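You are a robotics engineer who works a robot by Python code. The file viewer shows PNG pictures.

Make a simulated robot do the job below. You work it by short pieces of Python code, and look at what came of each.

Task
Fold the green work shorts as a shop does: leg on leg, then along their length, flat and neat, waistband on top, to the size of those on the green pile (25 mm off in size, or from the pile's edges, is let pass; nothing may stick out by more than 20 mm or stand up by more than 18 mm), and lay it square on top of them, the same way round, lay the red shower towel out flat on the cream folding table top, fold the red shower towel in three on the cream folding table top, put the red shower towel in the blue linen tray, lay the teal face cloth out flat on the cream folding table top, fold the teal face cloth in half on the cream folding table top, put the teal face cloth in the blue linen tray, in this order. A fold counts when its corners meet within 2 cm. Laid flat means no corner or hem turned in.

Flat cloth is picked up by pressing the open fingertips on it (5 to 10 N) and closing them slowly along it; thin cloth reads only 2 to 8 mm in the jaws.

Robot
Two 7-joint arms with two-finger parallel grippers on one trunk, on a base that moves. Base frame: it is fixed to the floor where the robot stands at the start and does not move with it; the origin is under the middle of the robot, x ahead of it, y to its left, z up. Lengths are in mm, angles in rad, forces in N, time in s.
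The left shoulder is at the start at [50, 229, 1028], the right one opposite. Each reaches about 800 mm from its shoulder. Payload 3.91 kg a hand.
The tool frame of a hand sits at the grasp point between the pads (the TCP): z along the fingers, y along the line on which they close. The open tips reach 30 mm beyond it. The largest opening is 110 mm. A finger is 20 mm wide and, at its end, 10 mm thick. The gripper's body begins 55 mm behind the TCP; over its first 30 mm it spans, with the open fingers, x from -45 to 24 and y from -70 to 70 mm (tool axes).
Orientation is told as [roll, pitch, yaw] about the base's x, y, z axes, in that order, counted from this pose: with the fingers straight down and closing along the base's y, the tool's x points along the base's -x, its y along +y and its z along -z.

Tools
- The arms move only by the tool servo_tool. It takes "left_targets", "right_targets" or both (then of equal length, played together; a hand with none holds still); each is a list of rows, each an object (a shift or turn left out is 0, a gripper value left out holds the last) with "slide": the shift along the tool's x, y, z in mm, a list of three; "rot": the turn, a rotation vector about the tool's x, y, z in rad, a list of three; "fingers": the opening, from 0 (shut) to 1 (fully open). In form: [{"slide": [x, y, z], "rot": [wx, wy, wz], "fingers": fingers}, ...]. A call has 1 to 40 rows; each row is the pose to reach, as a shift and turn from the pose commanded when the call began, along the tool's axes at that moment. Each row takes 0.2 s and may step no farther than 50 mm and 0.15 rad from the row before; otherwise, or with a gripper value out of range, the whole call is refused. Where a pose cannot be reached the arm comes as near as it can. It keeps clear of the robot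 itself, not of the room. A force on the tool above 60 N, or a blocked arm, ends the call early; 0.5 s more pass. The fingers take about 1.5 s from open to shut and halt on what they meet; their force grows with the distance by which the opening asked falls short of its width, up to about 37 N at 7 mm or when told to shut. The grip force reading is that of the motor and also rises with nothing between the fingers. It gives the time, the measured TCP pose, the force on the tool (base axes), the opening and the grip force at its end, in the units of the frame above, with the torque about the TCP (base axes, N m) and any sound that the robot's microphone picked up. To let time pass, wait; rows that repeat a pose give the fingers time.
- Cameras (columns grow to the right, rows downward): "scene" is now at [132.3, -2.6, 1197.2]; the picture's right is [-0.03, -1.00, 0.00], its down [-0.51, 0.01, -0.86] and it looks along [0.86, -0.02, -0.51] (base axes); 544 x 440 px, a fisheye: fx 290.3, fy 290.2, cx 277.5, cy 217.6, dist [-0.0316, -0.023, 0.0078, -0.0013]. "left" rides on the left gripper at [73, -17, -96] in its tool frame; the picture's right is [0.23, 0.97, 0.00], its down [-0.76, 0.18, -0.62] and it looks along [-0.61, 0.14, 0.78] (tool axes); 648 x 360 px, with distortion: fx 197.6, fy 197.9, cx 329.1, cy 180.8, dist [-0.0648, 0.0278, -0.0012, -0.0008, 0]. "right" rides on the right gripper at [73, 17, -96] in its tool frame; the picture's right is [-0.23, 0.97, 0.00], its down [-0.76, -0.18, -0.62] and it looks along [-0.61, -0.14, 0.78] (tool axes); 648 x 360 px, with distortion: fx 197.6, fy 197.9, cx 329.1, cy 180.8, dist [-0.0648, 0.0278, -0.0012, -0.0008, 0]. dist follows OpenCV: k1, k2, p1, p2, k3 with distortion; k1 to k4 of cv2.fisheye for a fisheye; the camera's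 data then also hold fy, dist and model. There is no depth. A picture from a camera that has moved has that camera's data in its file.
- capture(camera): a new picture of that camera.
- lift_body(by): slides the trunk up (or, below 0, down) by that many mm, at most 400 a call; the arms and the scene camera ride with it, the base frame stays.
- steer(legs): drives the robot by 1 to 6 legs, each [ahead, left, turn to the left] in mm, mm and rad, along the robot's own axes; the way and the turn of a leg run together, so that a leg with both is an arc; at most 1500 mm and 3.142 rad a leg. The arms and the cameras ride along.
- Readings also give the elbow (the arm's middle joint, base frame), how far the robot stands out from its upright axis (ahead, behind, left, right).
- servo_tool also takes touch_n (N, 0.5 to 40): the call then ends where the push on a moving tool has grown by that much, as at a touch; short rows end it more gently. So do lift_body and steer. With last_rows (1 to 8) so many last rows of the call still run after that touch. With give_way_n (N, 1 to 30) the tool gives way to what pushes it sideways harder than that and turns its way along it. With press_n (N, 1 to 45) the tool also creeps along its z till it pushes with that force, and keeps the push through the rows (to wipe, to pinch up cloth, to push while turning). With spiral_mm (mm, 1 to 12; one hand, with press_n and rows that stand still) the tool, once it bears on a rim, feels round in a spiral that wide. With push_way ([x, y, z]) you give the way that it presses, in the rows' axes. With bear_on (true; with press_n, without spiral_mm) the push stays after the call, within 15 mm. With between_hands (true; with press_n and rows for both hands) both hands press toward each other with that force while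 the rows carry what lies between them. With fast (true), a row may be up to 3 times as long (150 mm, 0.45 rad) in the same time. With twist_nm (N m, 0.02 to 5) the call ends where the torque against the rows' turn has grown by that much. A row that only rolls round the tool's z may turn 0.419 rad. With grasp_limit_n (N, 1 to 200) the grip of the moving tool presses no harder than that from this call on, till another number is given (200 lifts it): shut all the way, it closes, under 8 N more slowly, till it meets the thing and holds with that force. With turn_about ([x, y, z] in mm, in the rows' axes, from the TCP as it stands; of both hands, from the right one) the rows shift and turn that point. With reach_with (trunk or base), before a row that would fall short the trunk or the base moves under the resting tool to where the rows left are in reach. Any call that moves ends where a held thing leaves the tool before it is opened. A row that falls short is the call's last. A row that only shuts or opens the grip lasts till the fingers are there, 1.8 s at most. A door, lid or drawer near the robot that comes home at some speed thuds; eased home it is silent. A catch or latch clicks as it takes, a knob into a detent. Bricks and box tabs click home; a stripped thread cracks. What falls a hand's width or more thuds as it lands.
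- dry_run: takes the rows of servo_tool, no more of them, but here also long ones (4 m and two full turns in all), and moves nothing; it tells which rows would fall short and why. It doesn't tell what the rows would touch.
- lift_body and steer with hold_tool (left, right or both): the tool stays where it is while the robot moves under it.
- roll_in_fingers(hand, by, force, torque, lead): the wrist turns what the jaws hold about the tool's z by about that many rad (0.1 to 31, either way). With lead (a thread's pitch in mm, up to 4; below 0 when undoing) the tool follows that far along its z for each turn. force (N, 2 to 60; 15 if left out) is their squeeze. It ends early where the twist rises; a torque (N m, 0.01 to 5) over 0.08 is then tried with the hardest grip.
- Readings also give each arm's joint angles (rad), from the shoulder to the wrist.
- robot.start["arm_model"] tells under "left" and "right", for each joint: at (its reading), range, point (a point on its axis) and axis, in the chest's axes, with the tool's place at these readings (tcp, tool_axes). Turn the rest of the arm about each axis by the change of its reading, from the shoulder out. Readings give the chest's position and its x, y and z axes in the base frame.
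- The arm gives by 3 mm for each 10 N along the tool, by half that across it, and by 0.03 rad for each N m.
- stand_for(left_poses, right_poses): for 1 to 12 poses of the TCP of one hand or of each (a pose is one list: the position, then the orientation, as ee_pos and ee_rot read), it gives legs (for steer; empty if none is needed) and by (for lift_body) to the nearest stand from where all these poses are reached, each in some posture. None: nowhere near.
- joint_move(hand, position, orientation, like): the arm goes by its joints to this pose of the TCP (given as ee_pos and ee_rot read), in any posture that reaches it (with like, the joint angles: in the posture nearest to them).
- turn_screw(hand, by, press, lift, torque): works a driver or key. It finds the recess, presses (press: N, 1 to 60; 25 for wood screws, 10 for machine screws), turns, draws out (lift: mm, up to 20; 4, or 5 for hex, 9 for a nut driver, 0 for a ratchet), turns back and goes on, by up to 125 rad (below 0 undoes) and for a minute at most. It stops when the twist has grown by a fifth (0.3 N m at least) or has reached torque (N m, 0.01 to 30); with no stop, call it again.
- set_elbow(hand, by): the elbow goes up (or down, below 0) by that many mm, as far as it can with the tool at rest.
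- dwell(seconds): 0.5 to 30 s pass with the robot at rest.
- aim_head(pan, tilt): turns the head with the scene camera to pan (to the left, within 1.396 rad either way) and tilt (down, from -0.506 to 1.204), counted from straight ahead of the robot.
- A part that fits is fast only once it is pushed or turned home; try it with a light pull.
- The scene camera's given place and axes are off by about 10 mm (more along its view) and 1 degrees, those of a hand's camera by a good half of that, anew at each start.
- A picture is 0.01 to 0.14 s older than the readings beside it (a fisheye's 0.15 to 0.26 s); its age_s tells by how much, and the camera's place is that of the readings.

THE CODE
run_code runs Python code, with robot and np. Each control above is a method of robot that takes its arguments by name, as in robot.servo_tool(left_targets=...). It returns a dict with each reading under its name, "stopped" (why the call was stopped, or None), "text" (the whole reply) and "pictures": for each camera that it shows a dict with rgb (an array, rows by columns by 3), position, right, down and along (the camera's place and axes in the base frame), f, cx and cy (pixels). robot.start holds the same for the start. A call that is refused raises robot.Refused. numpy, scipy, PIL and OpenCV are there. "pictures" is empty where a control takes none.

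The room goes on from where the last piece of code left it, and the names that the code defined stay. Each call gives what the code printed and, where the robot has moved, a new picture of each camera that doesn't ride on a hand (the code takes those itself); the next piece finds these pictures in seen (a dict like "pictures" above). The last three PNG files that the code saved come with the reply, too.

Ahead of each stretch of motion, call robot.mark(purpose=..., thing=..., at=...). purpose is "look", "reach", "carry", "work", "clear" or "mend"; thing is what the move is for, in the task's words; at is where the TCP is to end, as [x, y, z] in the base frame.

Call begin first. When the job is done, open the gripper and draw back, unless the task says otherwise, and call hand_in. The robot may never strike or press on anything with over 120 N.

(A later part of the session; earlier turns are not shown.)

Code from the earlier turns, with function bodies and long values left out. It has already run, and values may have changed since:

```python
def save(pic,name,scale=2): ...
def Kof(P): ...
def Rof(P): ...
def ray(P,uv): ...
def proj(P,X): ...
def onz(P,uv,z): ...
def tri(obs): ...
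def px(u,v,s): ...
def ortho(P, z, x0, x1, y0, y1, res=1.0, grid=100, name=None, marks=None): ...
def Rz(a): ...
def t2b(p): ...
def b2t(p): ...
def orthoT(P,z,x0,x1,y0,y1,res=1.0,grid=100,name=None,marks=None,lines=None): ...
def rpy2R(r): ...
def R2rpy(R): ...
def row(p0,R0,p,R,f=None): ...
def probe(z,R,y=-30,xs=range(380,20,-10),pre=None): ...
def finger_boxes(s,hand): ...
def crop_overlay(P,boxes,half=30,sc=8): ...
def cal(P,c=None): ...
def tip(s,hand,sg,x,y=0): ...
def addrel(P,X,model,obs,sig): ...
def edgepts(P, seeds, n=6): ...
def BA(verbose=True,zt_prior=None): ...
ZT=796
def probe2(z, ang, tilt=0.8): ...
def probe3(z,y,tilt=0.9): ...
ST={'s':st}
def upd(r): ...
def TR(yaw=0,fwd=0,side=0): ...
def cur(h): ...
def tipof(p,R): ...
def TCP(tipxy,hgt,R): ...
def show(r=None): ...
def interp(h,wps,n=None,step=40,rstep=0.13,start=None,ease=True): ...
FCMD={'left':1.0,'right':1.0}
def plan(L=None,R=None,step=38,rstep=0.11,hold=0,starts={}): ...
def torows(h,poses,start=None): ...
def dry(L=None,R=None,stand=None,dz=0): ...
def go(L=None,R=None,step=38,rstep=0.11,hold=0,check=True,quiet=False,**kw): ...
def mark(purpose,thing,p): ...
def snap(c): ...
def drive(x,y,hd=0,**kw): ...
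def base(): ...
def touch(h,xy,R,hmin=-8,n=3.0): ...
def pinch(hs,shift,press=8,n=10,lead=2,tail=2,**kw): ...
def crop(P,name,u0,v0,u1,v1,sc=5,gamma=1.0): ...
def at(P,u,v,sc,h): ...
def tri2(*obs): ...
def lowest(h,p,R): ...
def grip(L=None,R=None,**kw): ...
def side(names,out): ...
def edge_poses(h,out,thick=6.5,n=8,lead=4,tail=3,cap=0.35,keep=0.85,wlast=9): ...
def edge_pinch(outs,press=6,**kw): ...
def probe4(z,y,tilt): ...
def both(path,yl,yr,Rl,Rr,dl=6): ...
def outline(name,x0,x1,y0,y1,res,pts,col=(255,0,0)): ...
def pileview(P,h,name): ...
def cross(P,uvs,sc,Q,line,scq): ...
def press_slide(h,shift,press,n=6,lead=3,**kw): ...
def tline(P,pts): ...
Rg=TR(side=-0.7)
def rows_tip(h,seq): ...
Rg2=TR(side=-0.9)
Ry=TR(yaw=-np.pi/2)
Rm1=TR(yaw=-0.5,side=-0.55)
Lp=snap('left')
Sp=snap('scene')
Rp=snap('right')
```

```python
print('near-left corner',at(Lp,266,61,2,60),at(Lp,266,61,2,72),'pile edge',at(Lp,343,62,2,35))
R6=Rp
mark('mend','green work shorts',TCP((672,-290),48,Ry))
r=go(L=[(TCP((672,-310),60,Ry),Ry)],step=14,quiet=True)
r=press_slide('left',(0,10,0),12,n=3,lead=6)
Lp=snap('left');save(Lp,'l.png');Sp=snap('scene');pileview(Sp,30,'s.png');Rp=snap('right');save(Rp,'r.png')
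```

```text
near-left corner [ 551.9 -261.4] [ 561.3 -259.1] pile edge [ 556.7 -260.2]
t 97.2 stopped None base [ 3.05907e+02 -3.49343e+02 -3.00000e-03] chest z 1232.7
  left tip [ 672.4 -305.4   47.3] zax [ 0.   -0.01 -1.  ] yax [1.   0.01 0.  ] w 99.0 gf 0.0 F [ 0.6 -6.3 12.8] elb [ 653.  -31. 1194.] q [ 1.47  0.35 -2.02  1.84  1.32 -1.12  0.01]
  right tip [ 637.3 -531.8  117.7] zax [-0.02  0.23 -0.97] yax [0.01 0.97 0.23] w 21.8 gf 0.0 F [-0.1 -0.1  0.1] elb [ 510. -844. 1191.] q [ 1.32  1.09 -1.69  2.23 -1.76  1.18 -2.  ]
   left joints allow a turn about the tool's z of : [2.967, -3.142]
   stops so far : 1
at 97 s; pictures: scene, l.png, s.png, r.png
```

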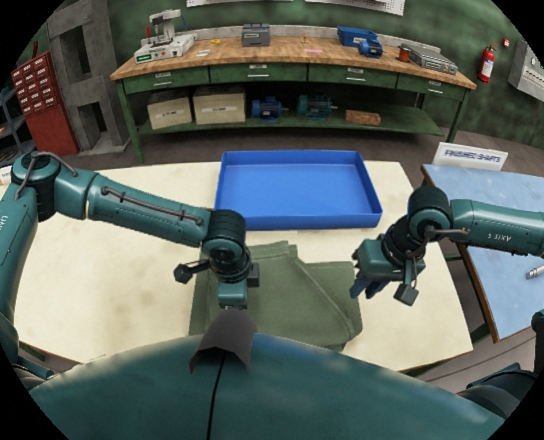

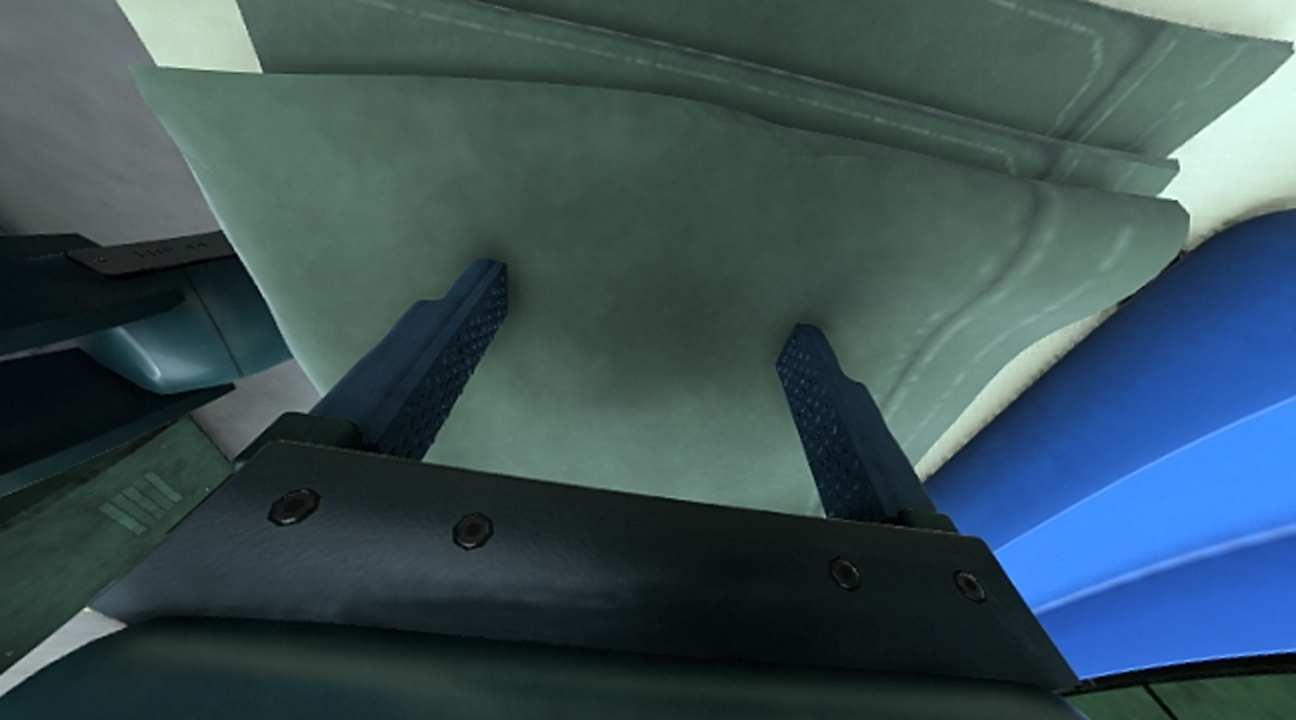

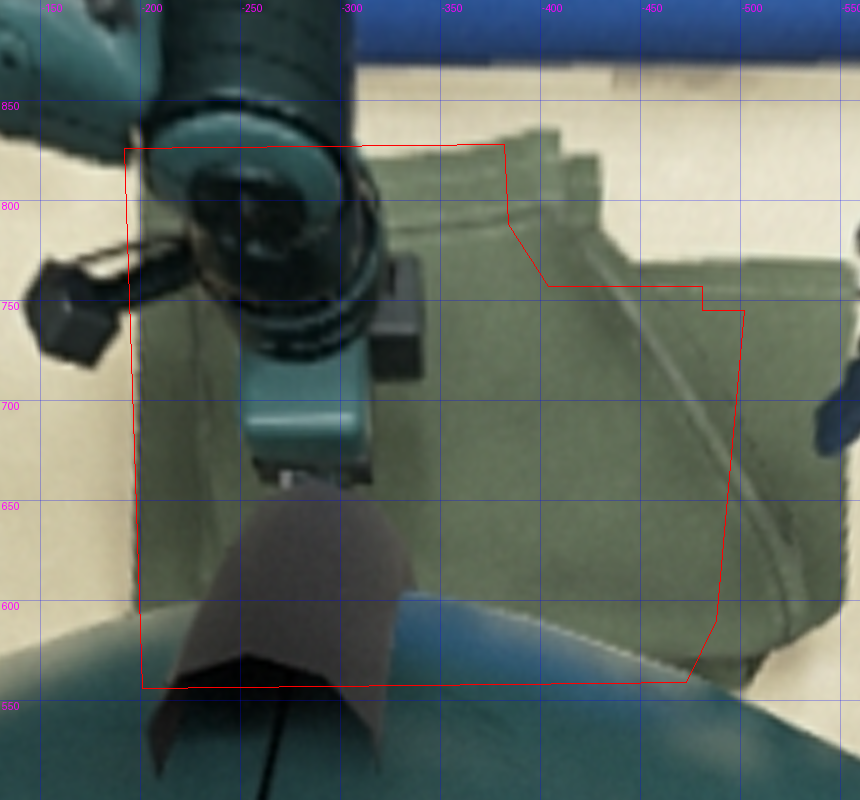

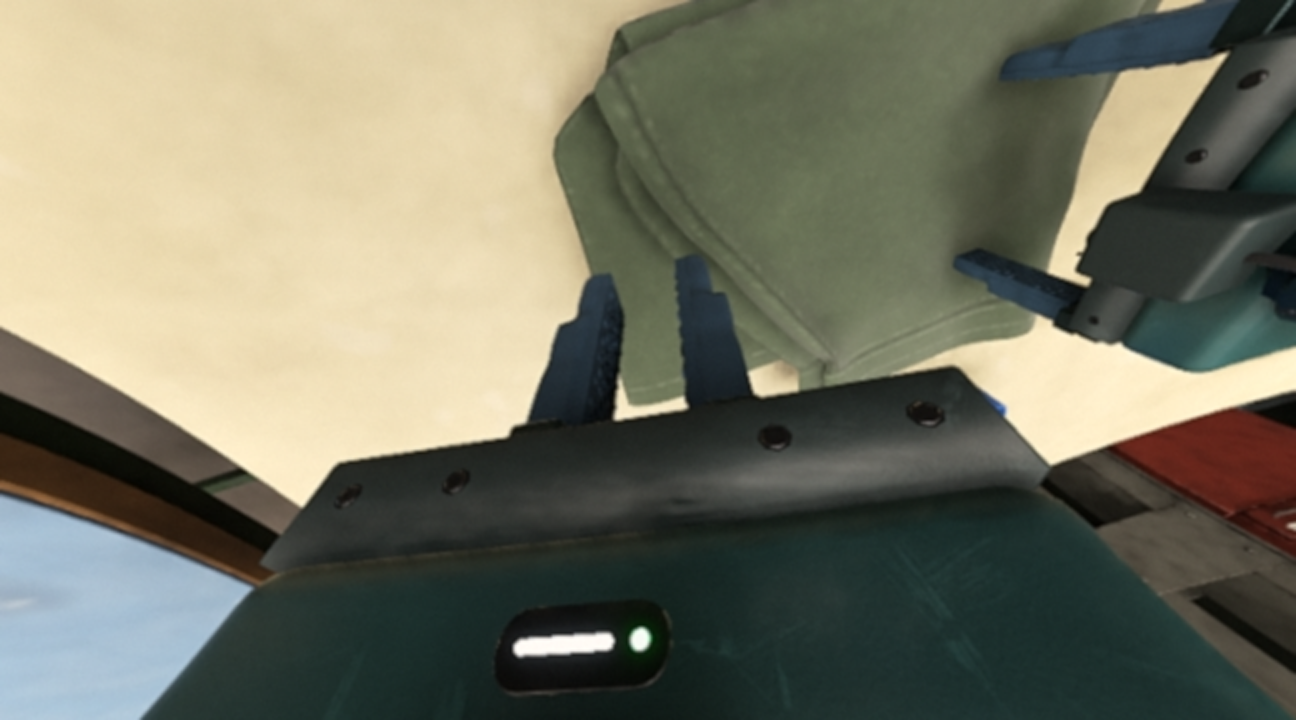

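```python
r=press_slide('left',(0,13,0),12,n=4,lead=1)
Sp=snap('scene');pileview(Sp,30,'s.png');Rp=snap('right')
crop(R6,'a.png',260,0,440,220,4,0.8);crop(Rp,'b.png',260,0,440,220,4,0.8);side(['a.png','b.png'],'r.png')
```

```text
t 98.7 stopped None base [ 3.05815e+02 -3.49382e+02 -3.00000e-03] chest z 1232.7
  left tip [ 672.2 -291.9   47. ] zax [ 0.   -0.01 -1.  ] yax [1.   0.01 0.  ] w 99.0 gf 0.3 F [ 0.2 -5.1 12. ] elb [ 649.  -19. 1195.] q [ 1.47  0.4  -2.03  1.87  1.32 -1.12 -0.  ]
  right tip [ 637.3 -531.7  117.8] zax [-0.02  0.23 -0.97] yax [0.01 0.97 0.23] w 21.8 gf 0.2 F [-0.1 -0.2  0.1] elb [ 510. -844. 1191.] q [ 1.32  1.09 -1.69  2.23 -1.76  1.18 -2.  ]
   left joints allow a turn about the tool's z of : [2.967, -3.142]
   stops so far : 1
at 99 s; pictures: scene, s.png, r.png
```

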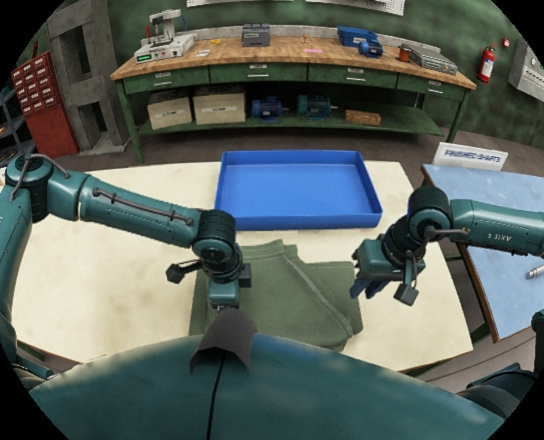

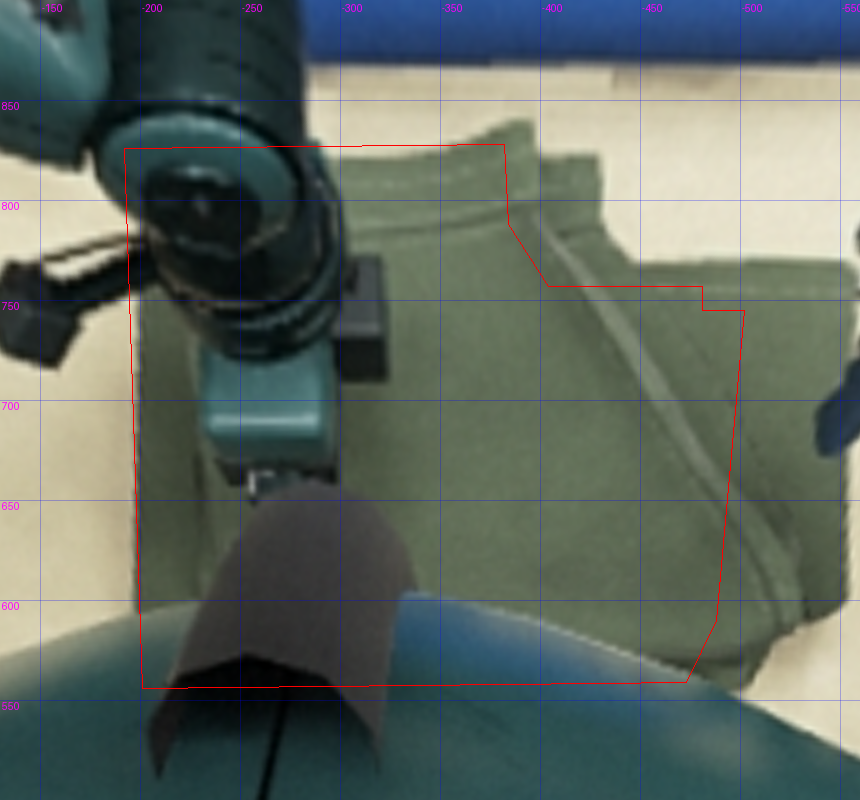

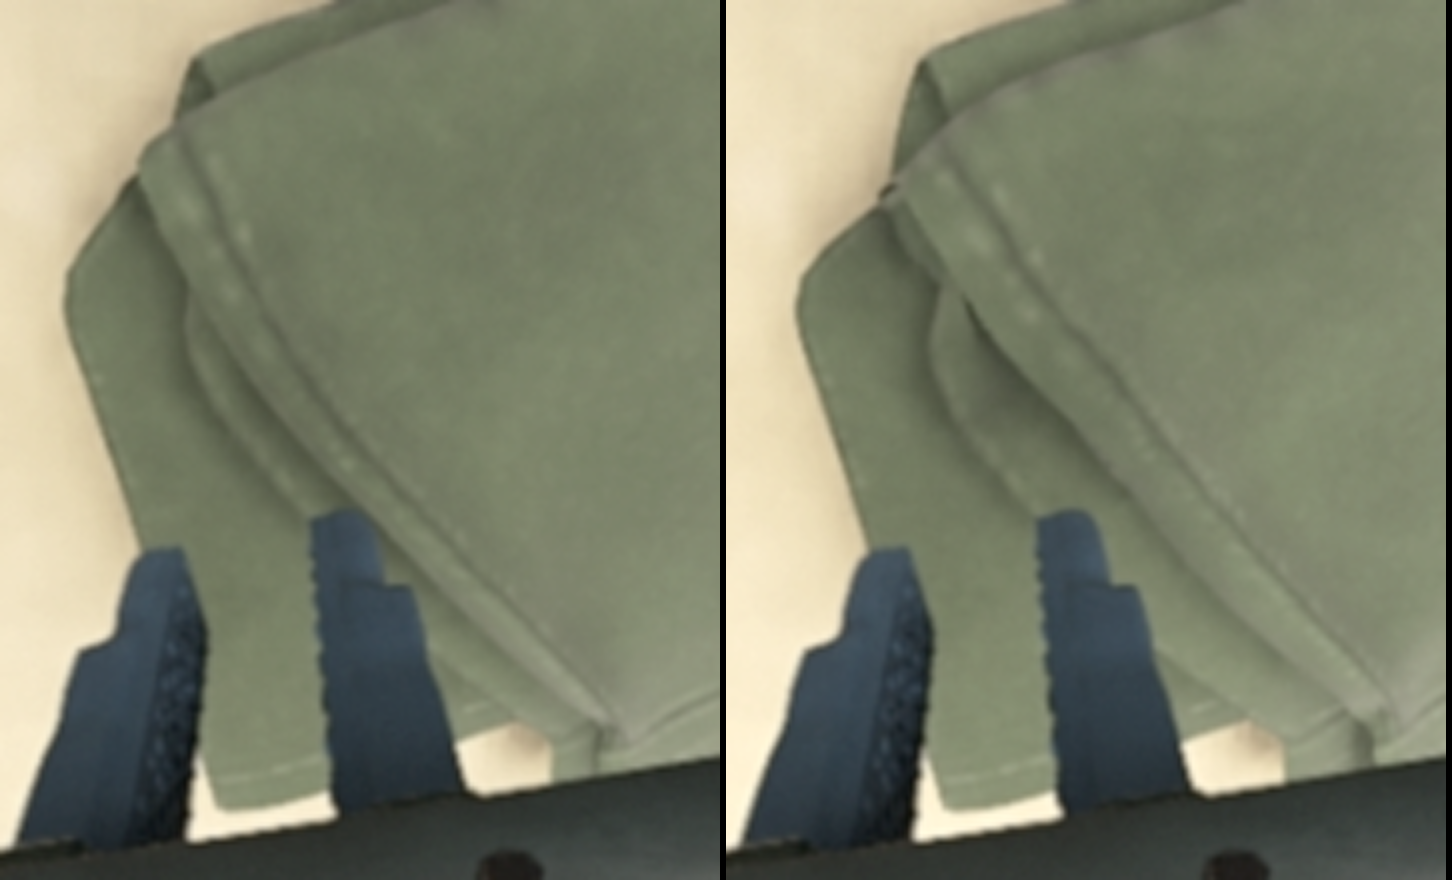

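```python
Rr1=TR(side=0.3)
mark('mend','green work shorts',TCP((800,-395),72,Rr1))
r=go(L=[(TCP((672,-293),75,Ry),Ry),(TCP((650,-200),130,Ry),Ry,0.5)],R=[(TCP((720,-480),120,Rr1),Rr1,0.3),(TCP((795,-402),82,Rr1),Rr1,0.38)],step=28)
Lp=snap('left');save(Lp,'l.png');Sp=snap('scene');pileview(Sp,40,'s.png');Rp=snap('right');save(Rp,'r.png')
```

```text
t 100.8 stopped None base [ 3.06528e+02 -3.48757e+02 -3.00000e-03] chest z 1233.7
  left tip [ 649.8 -197.3  126.3] zax [ 0.    0.01 -1.  ] yax [ 1. -0.  0.] w 55.4 gf 0.1 F [ 0.4  0.2 -0.2] elb [ 599.   76. 1252.] q [ 1.68  0.74 -2.03  2.18  1.41 -1.22 -0.12]
  right tip [ 795.  -401.5   81. ] zax [ 0.    0.29 -0.96] yax [-0.    0.96  0.29] w 41.8 gf 0.1 F [-0.4 -0.1  0.1] elb [ 627. -706. 1154.] q [ 1.29  0.48 -1.63  1.48 -1.64  1.11 -2.17]
   left joints allow a turn about the tool's z of : [2.793, -3.142]
   right joints allow a turn about the tool's z of : [5.236, -0.698]
   stops so far : 1
at 101 s; pictures: scene, l.png, s.png, r.png
```

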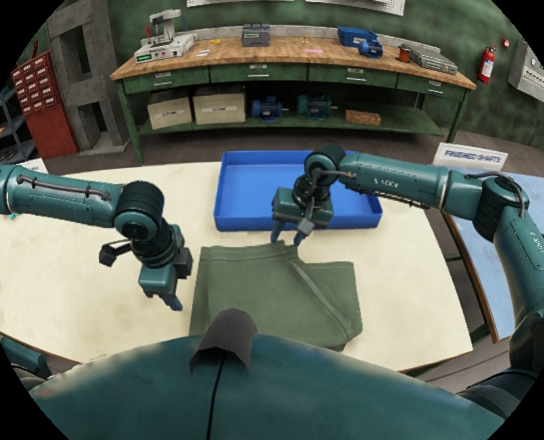

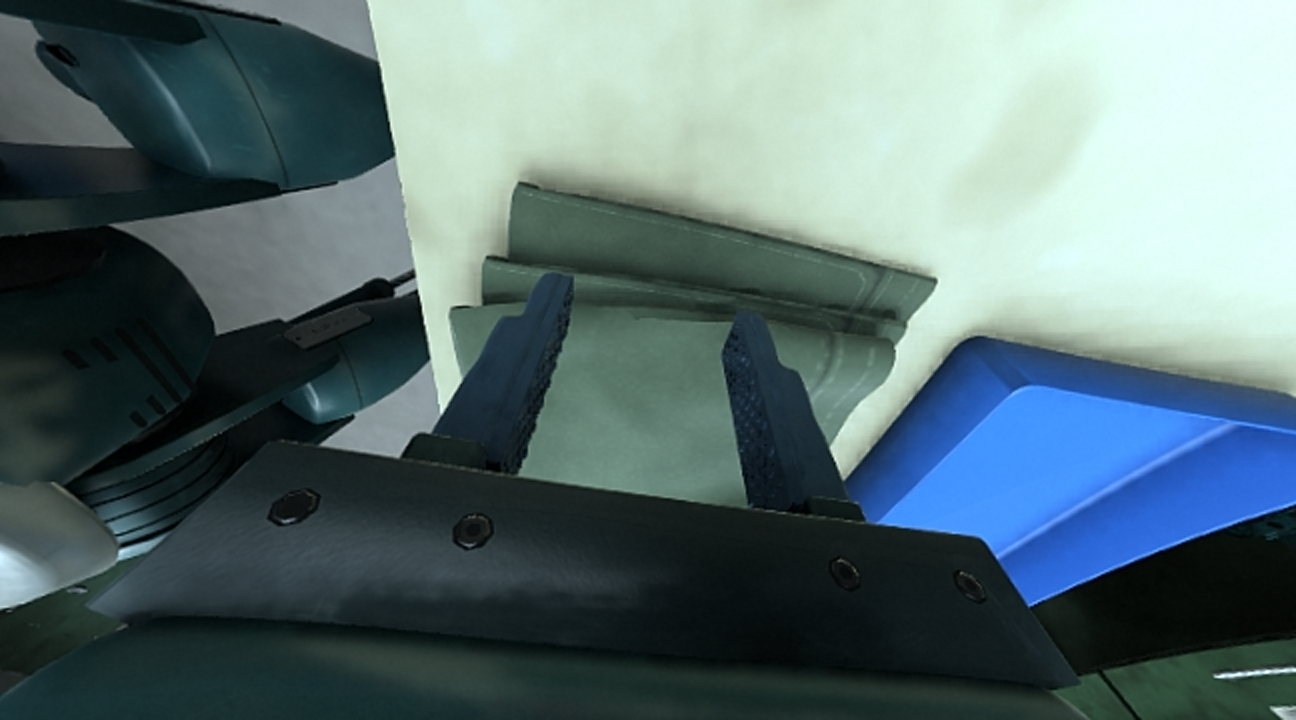

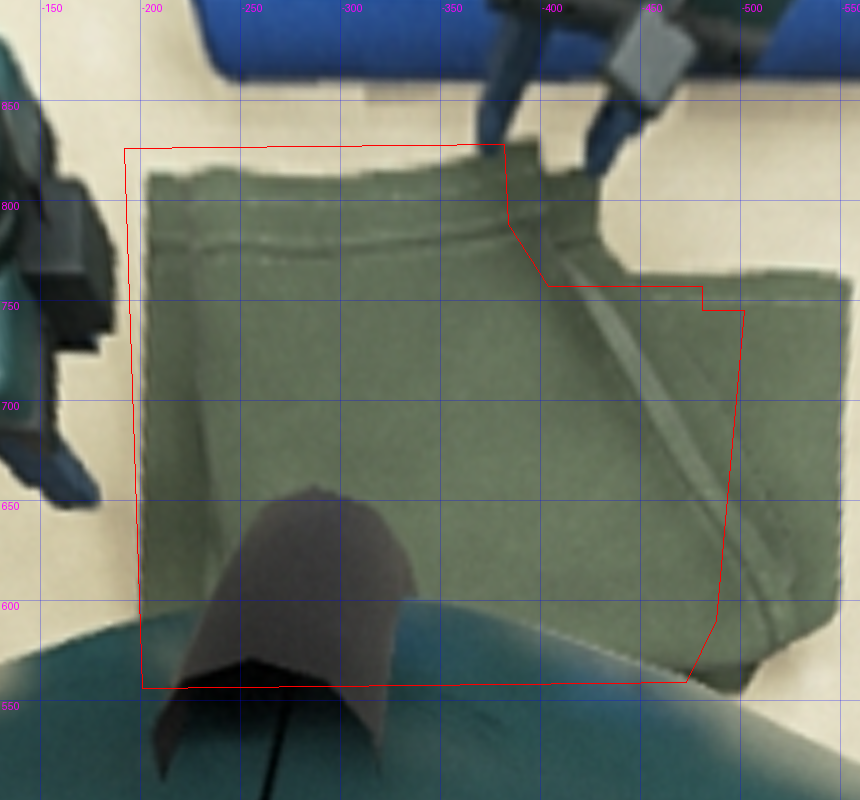

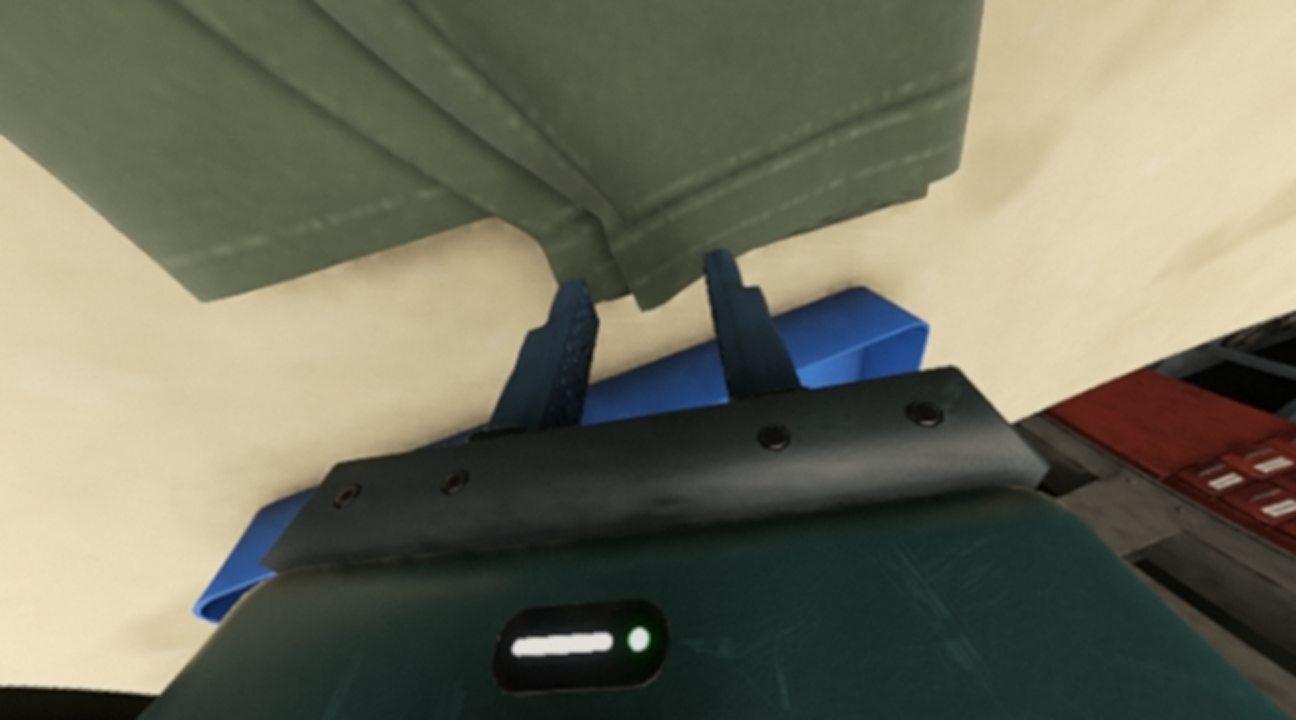

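```python
def triO(P,xyh,*obs):
    "scene point given as read off a top view (x,y at plane h) plus hand-camera pixels"
    uv=tline(P,[xyh])[0];X,e=tri([(cal(P),uv)]+[(cal(Q),px(u,v,sc)) for Q,u,v,sc in obs]);return (b2t(X)-[0,0,ZT]).round(1),e
print('A corner',triO(Sp,(832,-399,40),(Rp,643,310,2)))
print('A band',triO(Sp,(795,-403,40),(Rp,611,235,2)))
print('B notch',triO(Sp,(779,-429,40),(Rp,541,246,2)))
print('hem',triO(Sp,(762,-556,40),(Rp,205,301,2)))
print('hem/B cross',triO(Sp,(764,-443,40),(Rp,497,217,2)))
```

```text
A corner (array([ 822.9, -399.5,   49.4]), [1.8, 1.8])
A band (array([ 780.9, -403.9,   58.1]), [2.5, 2.5])
B notch (array([ 783.7, -432.2,   32.6]), [2.4, 2.4])
hem (array([ 761.9, -556. ,   39.6]), [0.3, 0.3])
hem/B cross (array([ 764.9, -444.6,   38.7]), [1.4, 1.4])
at 101 s; pictures: none, as the robot has not moved
```

```python
Rr2=TR(side=0.5)
mark('mend','green work shorts',TCP((797,-420),47,Rr2))
r=go(R=[(TCP((797,-400),64,Rr2),Rr2,0.32),(TCP((797,-392),50,Rr2),Rr2,0.32)],step=12,quiet=True)
r=upd(robot.servo_tool(right_targets=rows_tip('right',[(797,-391,48.5,Rr2,0.25),(797,-390,47,Rr2,0.18),(797,-389,45.5,Rr2,0.1),(797,-389,44.5,Rr2,0.0),(797,-389,44.5,Rr2,0.0),(797,-389,44.5,Rr2,0.0)])));show()
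Rp=snap('right');save(Rp,'l.png')
if ST['s']['right_gripper_width']>0.8:
    Rr3=TR(side=0.75)
    r=go(R=[(TCP((797,-419),48,Rr3),Rr3)],step=7)
Sp=snap('scene');pileview(Sp,40,'s.png');Rp=snap('right');save(Rp,'r.png')
```

```text
t 108.4 stopped None base [ 3.06582e+02 -3.48626e+02 -3.00000e-03] chest z 1233.7
  left tip [ 650.1 -196.7  126.1] zax [-0.    0.01 -1.  ] yax [ 1. -0. -0.] w 55.4 gf 0.0 F [ 0.8  0.8 -0.1] elb [ 599.   76. 1252.] q [ 1.68  0.74 -2.03  2.18  1.41 -1.22 -0.12]
  right tip [ 797.6 -389.    44.7] zax [ 0.    0.48 -0.88] yax [-0.    0.88  0.48] w 3.6 gf 8.7 F [-0.5 -0.1  0.2] elb [ 609. -714. 1116.] q [ 1.14  0.51 -1.56  1.4  -1.55  0.93 -2.38]
   left_mean force : [0.91, 0.39, -0.18]
   right_mean force : [-0.4, 0.06, 0.21]
   right joints allow a turn about the tool's z of : [5.411, -0.524]
   stops so far : 1
t 110.0 stopped None base [ 3.06490e+02 -3.48664e+02 -3.00000e-03] chest z 1233.7
  left tip [ 650.1 -196.7  126.1] zax [-0.    0.01 -1.  ] yax [ 1. -0. -0.] w 55.4 gf 0.1 F [ 0.5  0.8 -0.1] elb [ 599.   76. 1252.] q [ 1.68  0.74 -2.03  2.18  1.41 -1.22 -0.12]
  right tip [ 796.9 -419.    47.4] zax [ 0.    0.68 -0.73] yax [-0.    0.73  0.68] w 3.5 gf 8.1 F [-0.9  0.7  0. ] elb [ 572. -749. 1092.] q [ 0.98  0.64 -1.39  1.37 -1.29  0.88 -2.76]
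   right joints allow a turn about the tool's z of : [6.283, -0.175]
   stops so far : 1
at 110 s; pictures: scene, l.png, s.png, r.png
```

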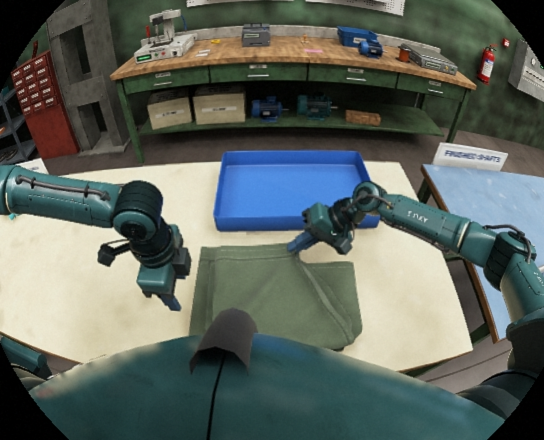

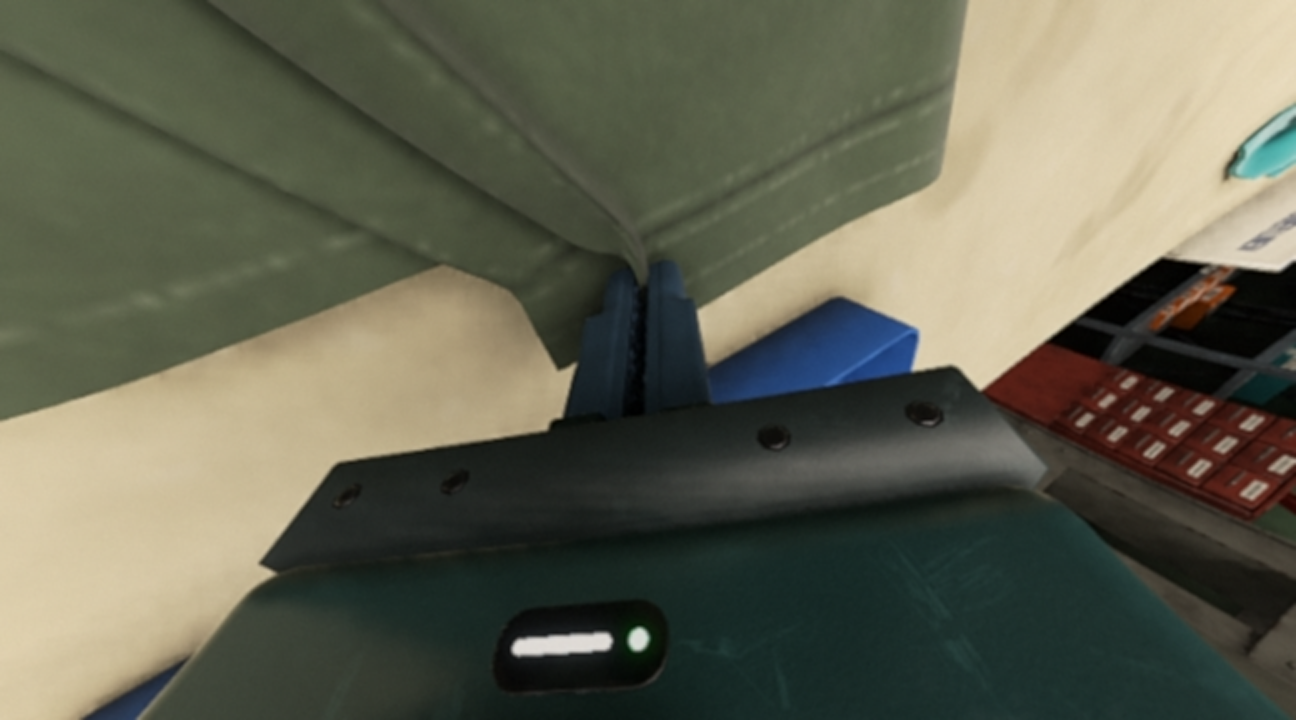

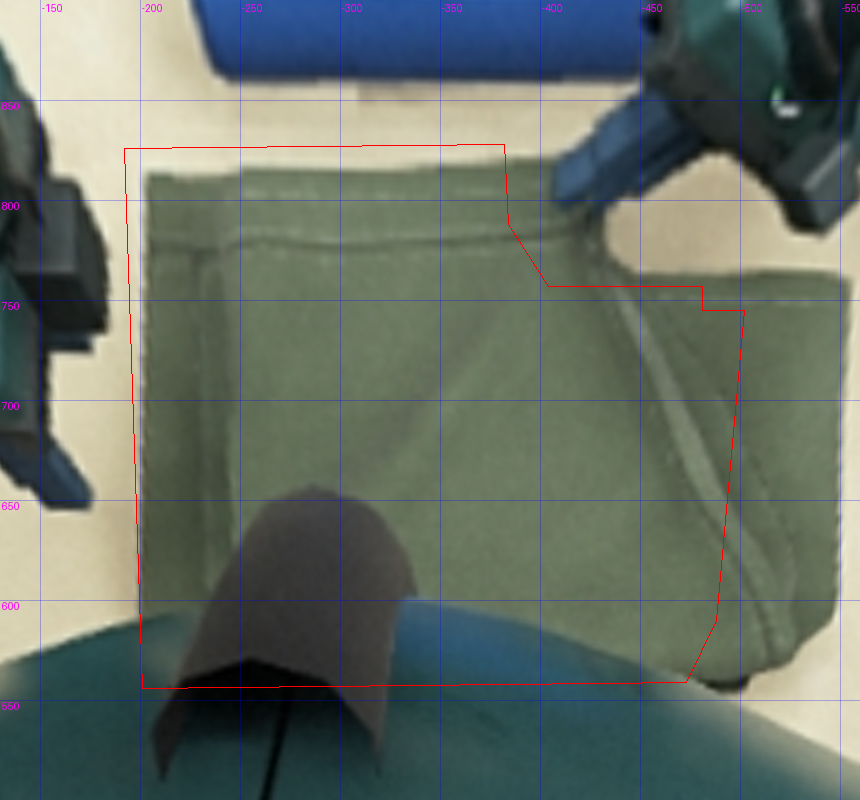

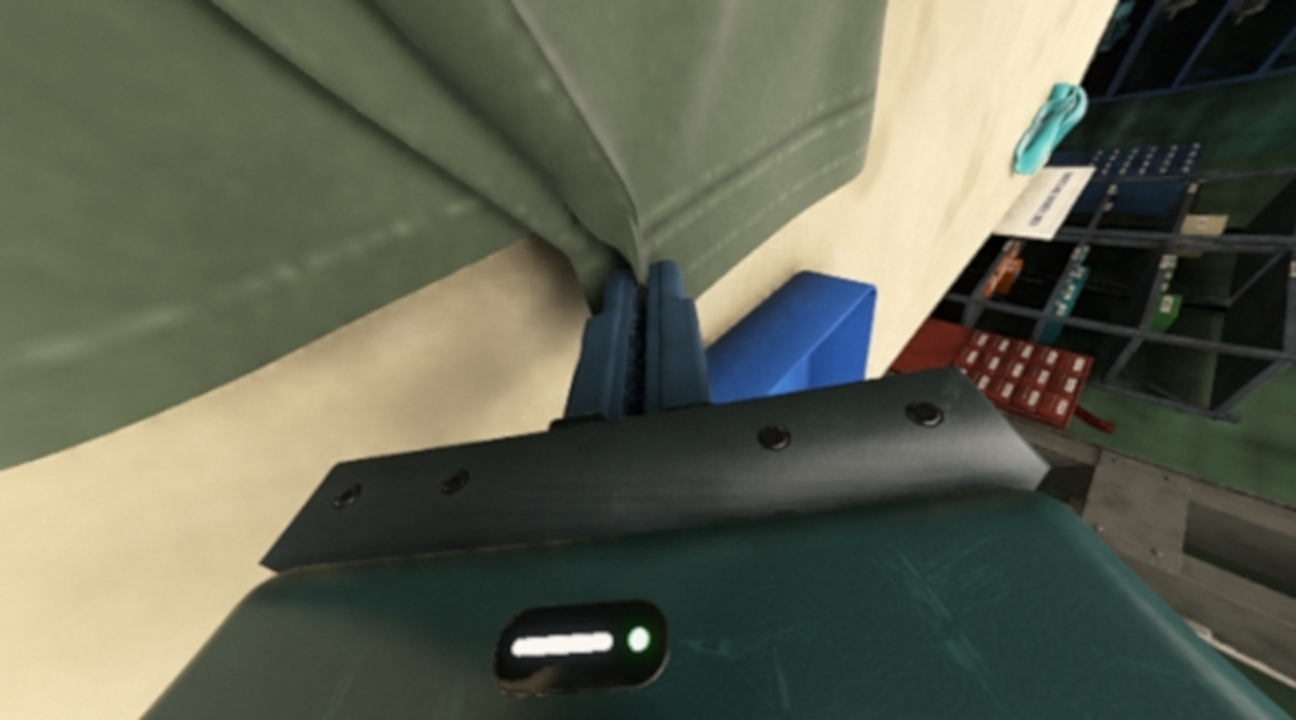

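```python
Rs=TR(yaw=np.pi/2+0.43)
print(Rs[:,0],Rs[:,1])
r=upd(robot.servo_tool(right_targets=rows_tip('right',[(797,-421,49,Rr3,0.09),(797,-424,51,Rr3,0.15),(797,-428,51,Rr3,0.15),(797,-440,51,Rr3,0.15)])))
Rm=TR(yaw=0.9,side=0.35)
mark('work','green work shorts',TCP((680,-445),75,Rs))
r=go(R=[(TCP((792,-460),75,Rr3),Rr3,0.15),(TCP((740,-460),105,Rm),Rm,0.4),(TCP((680,-445),80,Rs),Rs,0.7)],step=25,rstep=0.125)
Sp=snap('scene');pileview(Sp,40,'s.png');Rp=snap('right');save(Rp,'r.png');pileview(Rp,45,'l.png')
```

```text
[ 0.4168708  -0.90896575  0.        ] [-0.90896575 -0.4168708   0.        ]
NOT MOVED: right hand would fall short: row 10, 11, 12, 13, 14, 15, 16, 17, 18, 19 (row 10: joint 7 at its end (1 is at the shoulder); short by 8.0 mm and 0.157 rad; another posture of the arm reaches the last pose; with reach_with the robot looks for a place from which the rows are in reach)
Traceback (most recent call last):
  File "code62", line 7, in <module>
    r=go(R=[(TCP((792,-460),75,Rr3),Rr3,0.15),(TCP((740,-460),105,Rm),Rm,0.4),(TCP((680,-445),80,Rs),Rs,0.7)],step=25,rstep=0.125)
  File "code11", line 77, in go
    if 'short' in t: print('NOT MOVED:',t);raise RuntimeError('dry run')
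                                           ^^^^^^^^^^^^^^^^^^^^^^^^^^^^^
RuntimeError: dry run
at 111 s; pictures: scene
```

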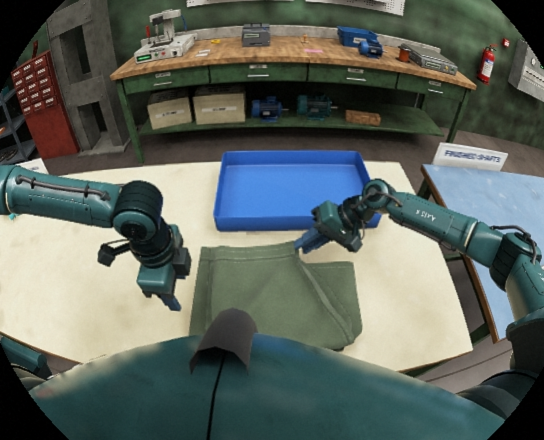

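```python
Rs=TR(yaw=-np.pi/2+0.43);Rm=TR(yaw=-0.55,side=0.35)
r=go(R=[(TCP((792,-460),75,Rr3),Rr3,0.15),(TCP((740,-460),105,Rm),Rm,0.4),(TCP((680,-445),80,Rs),Rs,0.7)],step=25,rstep=0.125)
Sp=snap('scene');pileview(Sp,40,'s.png');Rp=snap('right');save(Rp,'r.png');pileview(Rp,45,'l.png')
```

```text
t 114.3 stopped None base [ 3.06543e+02 -3.48534e+02 -3.00000e-03] chest z 1234.0
  left tip [ 650.1 -196.8  126.1] zax [-0.    0.01 -1.  ] yax [ 1. -0. -0.] w 55.4 gf 0.1 F [0.6 0.9 0. ] elb [ 599.   76. 1252.] q [ 1.68  0.74 -2.03  2.18  1.41 -1.22 -0.12]
  right tip [ 679.7 -444.9   79.5] zax [ 0.  0. -1.] yax [0.91 0.41 0.  ] w 77.0 gf 0.1 F [-0.5 -0.2  0.1] elb [ 612. -733. 1152.] q [ 1.27  0.58 -1.69  1.95 -1.92  1.4  -0.59]
   right joints allow a turn about the tool's z of : [4.014, -2.443]
   stops so far : 1
at 114 s; pictures: scene, s.png, r.png, l.png
```

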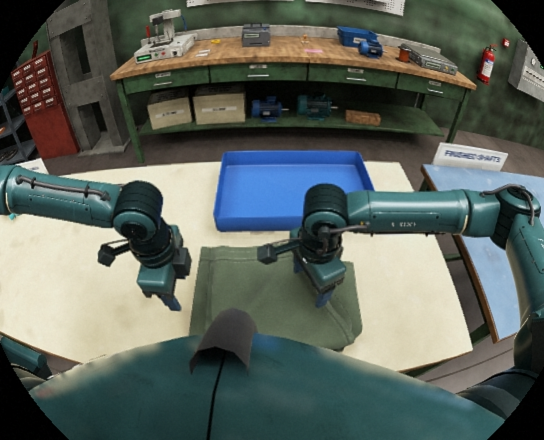

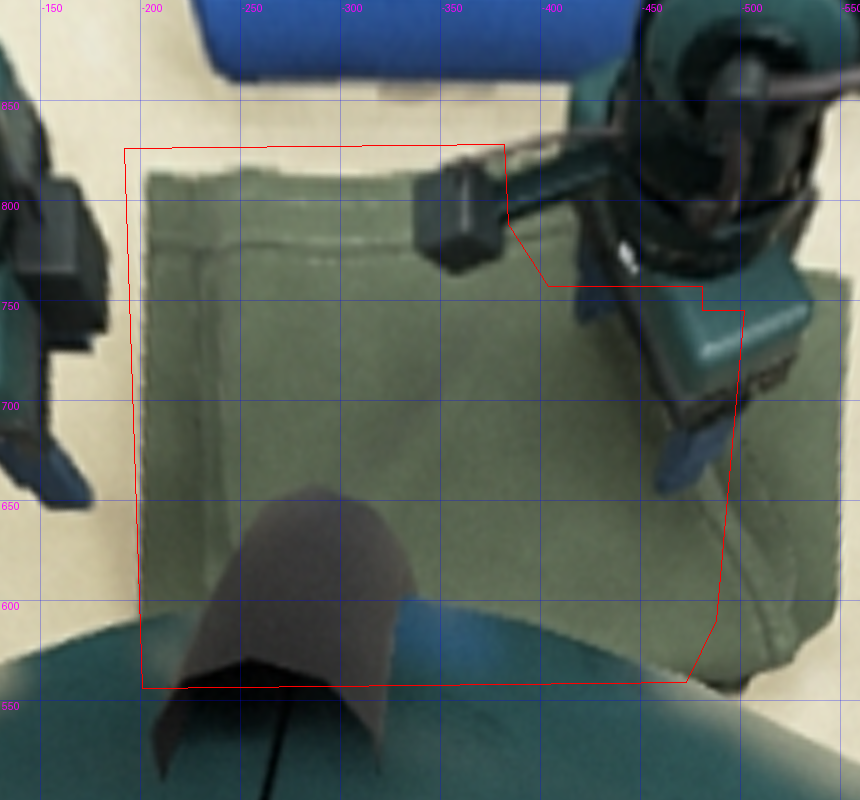

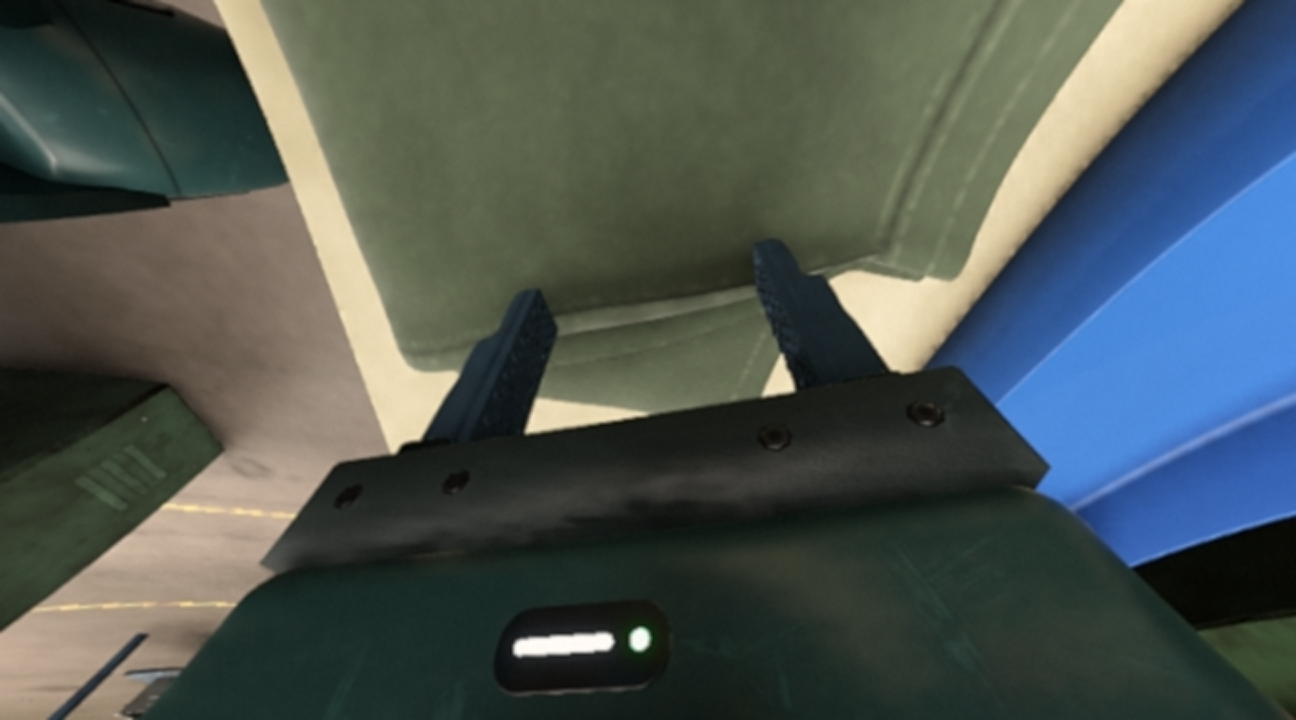

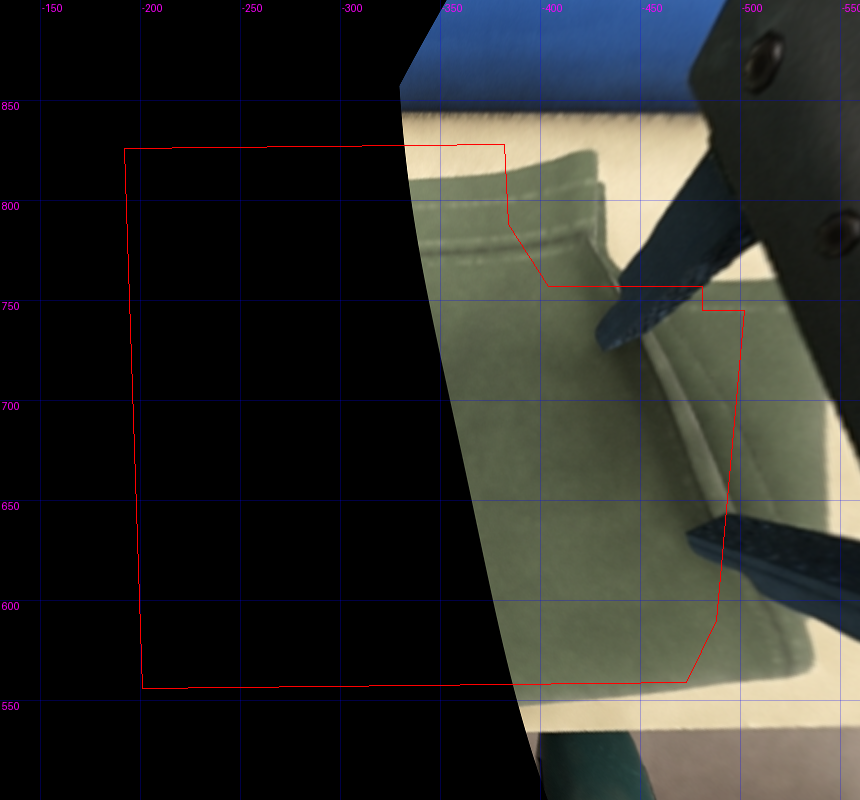

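```python
r=go(R=[(TCP((678,-440),56,Rs),Rs)],step=14,quiet=True)
r=touch('right',(678,-440),Rs,hmin=32,n=2.0)
h0=tipof(*cur('right'))[2]-ZT
r=go(R=[(TCP((680,-445),h0+2.5,Rs),Rs),(TCP((696,-479),h0+2.5,Rs),Rs)],step=8)
r=press_slide('right',(0,0,0),14,n=1,lead=4)
Rp=snap('right');save(Rp,'r.png')
r=go(R=[(TCP((696,-479),70,Rs),Rs),(TCP((670,-480),110,Rs),Rs)],step=25,quiet=True)
Sp=snap('scene');pileview(Sp,40,'s.png');Rp=snap('right');pileview(Rp,42,'l.png')
```

```text
t 116.5 stopped stopped in row 4 (right hand): the force on the tool changed by as much as was asked; the commanded pose now lies on the row's line, as far along as the tool got base [ 3.06267e+02 -3.48650e+02 -3.00000e-03] chest z 1234.0
  left tip [ 649.8 -196.7  126. ] zax [-0.    0.01 -1.  ] yax [ 1. -0. -0.] w 55.4 gf 0.1 F [ 0.3  0.  -0.2] elb [ 599.   76. 1252.] q [ 1.68  0.74 -2.03  2.18  1.41 -1.22 -0.12]
  right tip [ 678.5 -440.    45.2] zax [-0.  0. -1.] yax [ 0.91  0.42 -0.  ] w 77.0 gf 0.0 F [ 0.1 -0.3  2.8] elb [ 611. -724. 1135.] q [ 1.21  0.55 -1.73  1.88 -1.97  1.35 -0.61]
   right joints allow a turn about the tool's z of : [4.189, -2.443]
   stops so far : 1
   stopped in row 4 (right hand) : the force on the tool changed by as much as was asked; the commanded pose now lies on the row's line, as far along as the tool got
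t 118.1 stopped None base [ 3.06451e+02 -3.48572e+02 -3.00000e-03] chest z 1234.0
  left tip [ 650.1 -196.7  126.1] zax [-0.    0.01 -1.  ] yax [ 1. -0. -0.] w 55.4 gf 0.1 F [ 0.3  0.1 -0.1] elb [ 599.   76. 1252.] q [ 1.68  0.74 -2.03  2.18  1.41 -1.22 -0.12]
  right tip [ 695.5 -478.8   47.2] zax [ 0.   -0.01 -1.  ] yax [0.91 0.42 0.  ] w 77.0 gf 0.0 F [-0.6  0.6  0.8] elb [ 597. -750. 1144.] q [ 1.23  0.65 -1.72  1.87 -1.95  1.33 -0.71]
   right joints allow a turn about the tool's z of : [4.363, -2.269]
   stops so far : 1
t 119.5 stopped None base [ 3.05520e+02 -3.48421e+02 -3.00000e-03] chest z 1234.1
  left tip [ 649.4 -196.7  126.3] zax [ 0.    0.01 -1.  ] yax [ 1. -0.  0.] w 55.4 gf 0.0 F [ 0.2  0.2 -0.2] elb [ 599.   75. 1252.] q [ 1.68  0.74 -2.03  2.18  1.41 -1.22 -0.12]
  right tip [ 695.7 -478.4   42.2] zax [ 0. -0. -1.] yax [0.91 0.42 0.  ] w 77.0 gf 0.1 F [-2.4 -2.4 13.6] elb [ 597. -749. 1142.] q [ 1.22  0.64 -1.73  1.86 -1.96  1.32 -0.72]
   left_mean force : [0.32, 0.03, -0.13]
   right_mean force : [-2.15, -0.55, 10.01]
   right joints allow a turn about the tool's z of : [4.363, -2.269]
   stops so far : 1
at 121 s; pictures: scene, r.png, s.png, l.png
```

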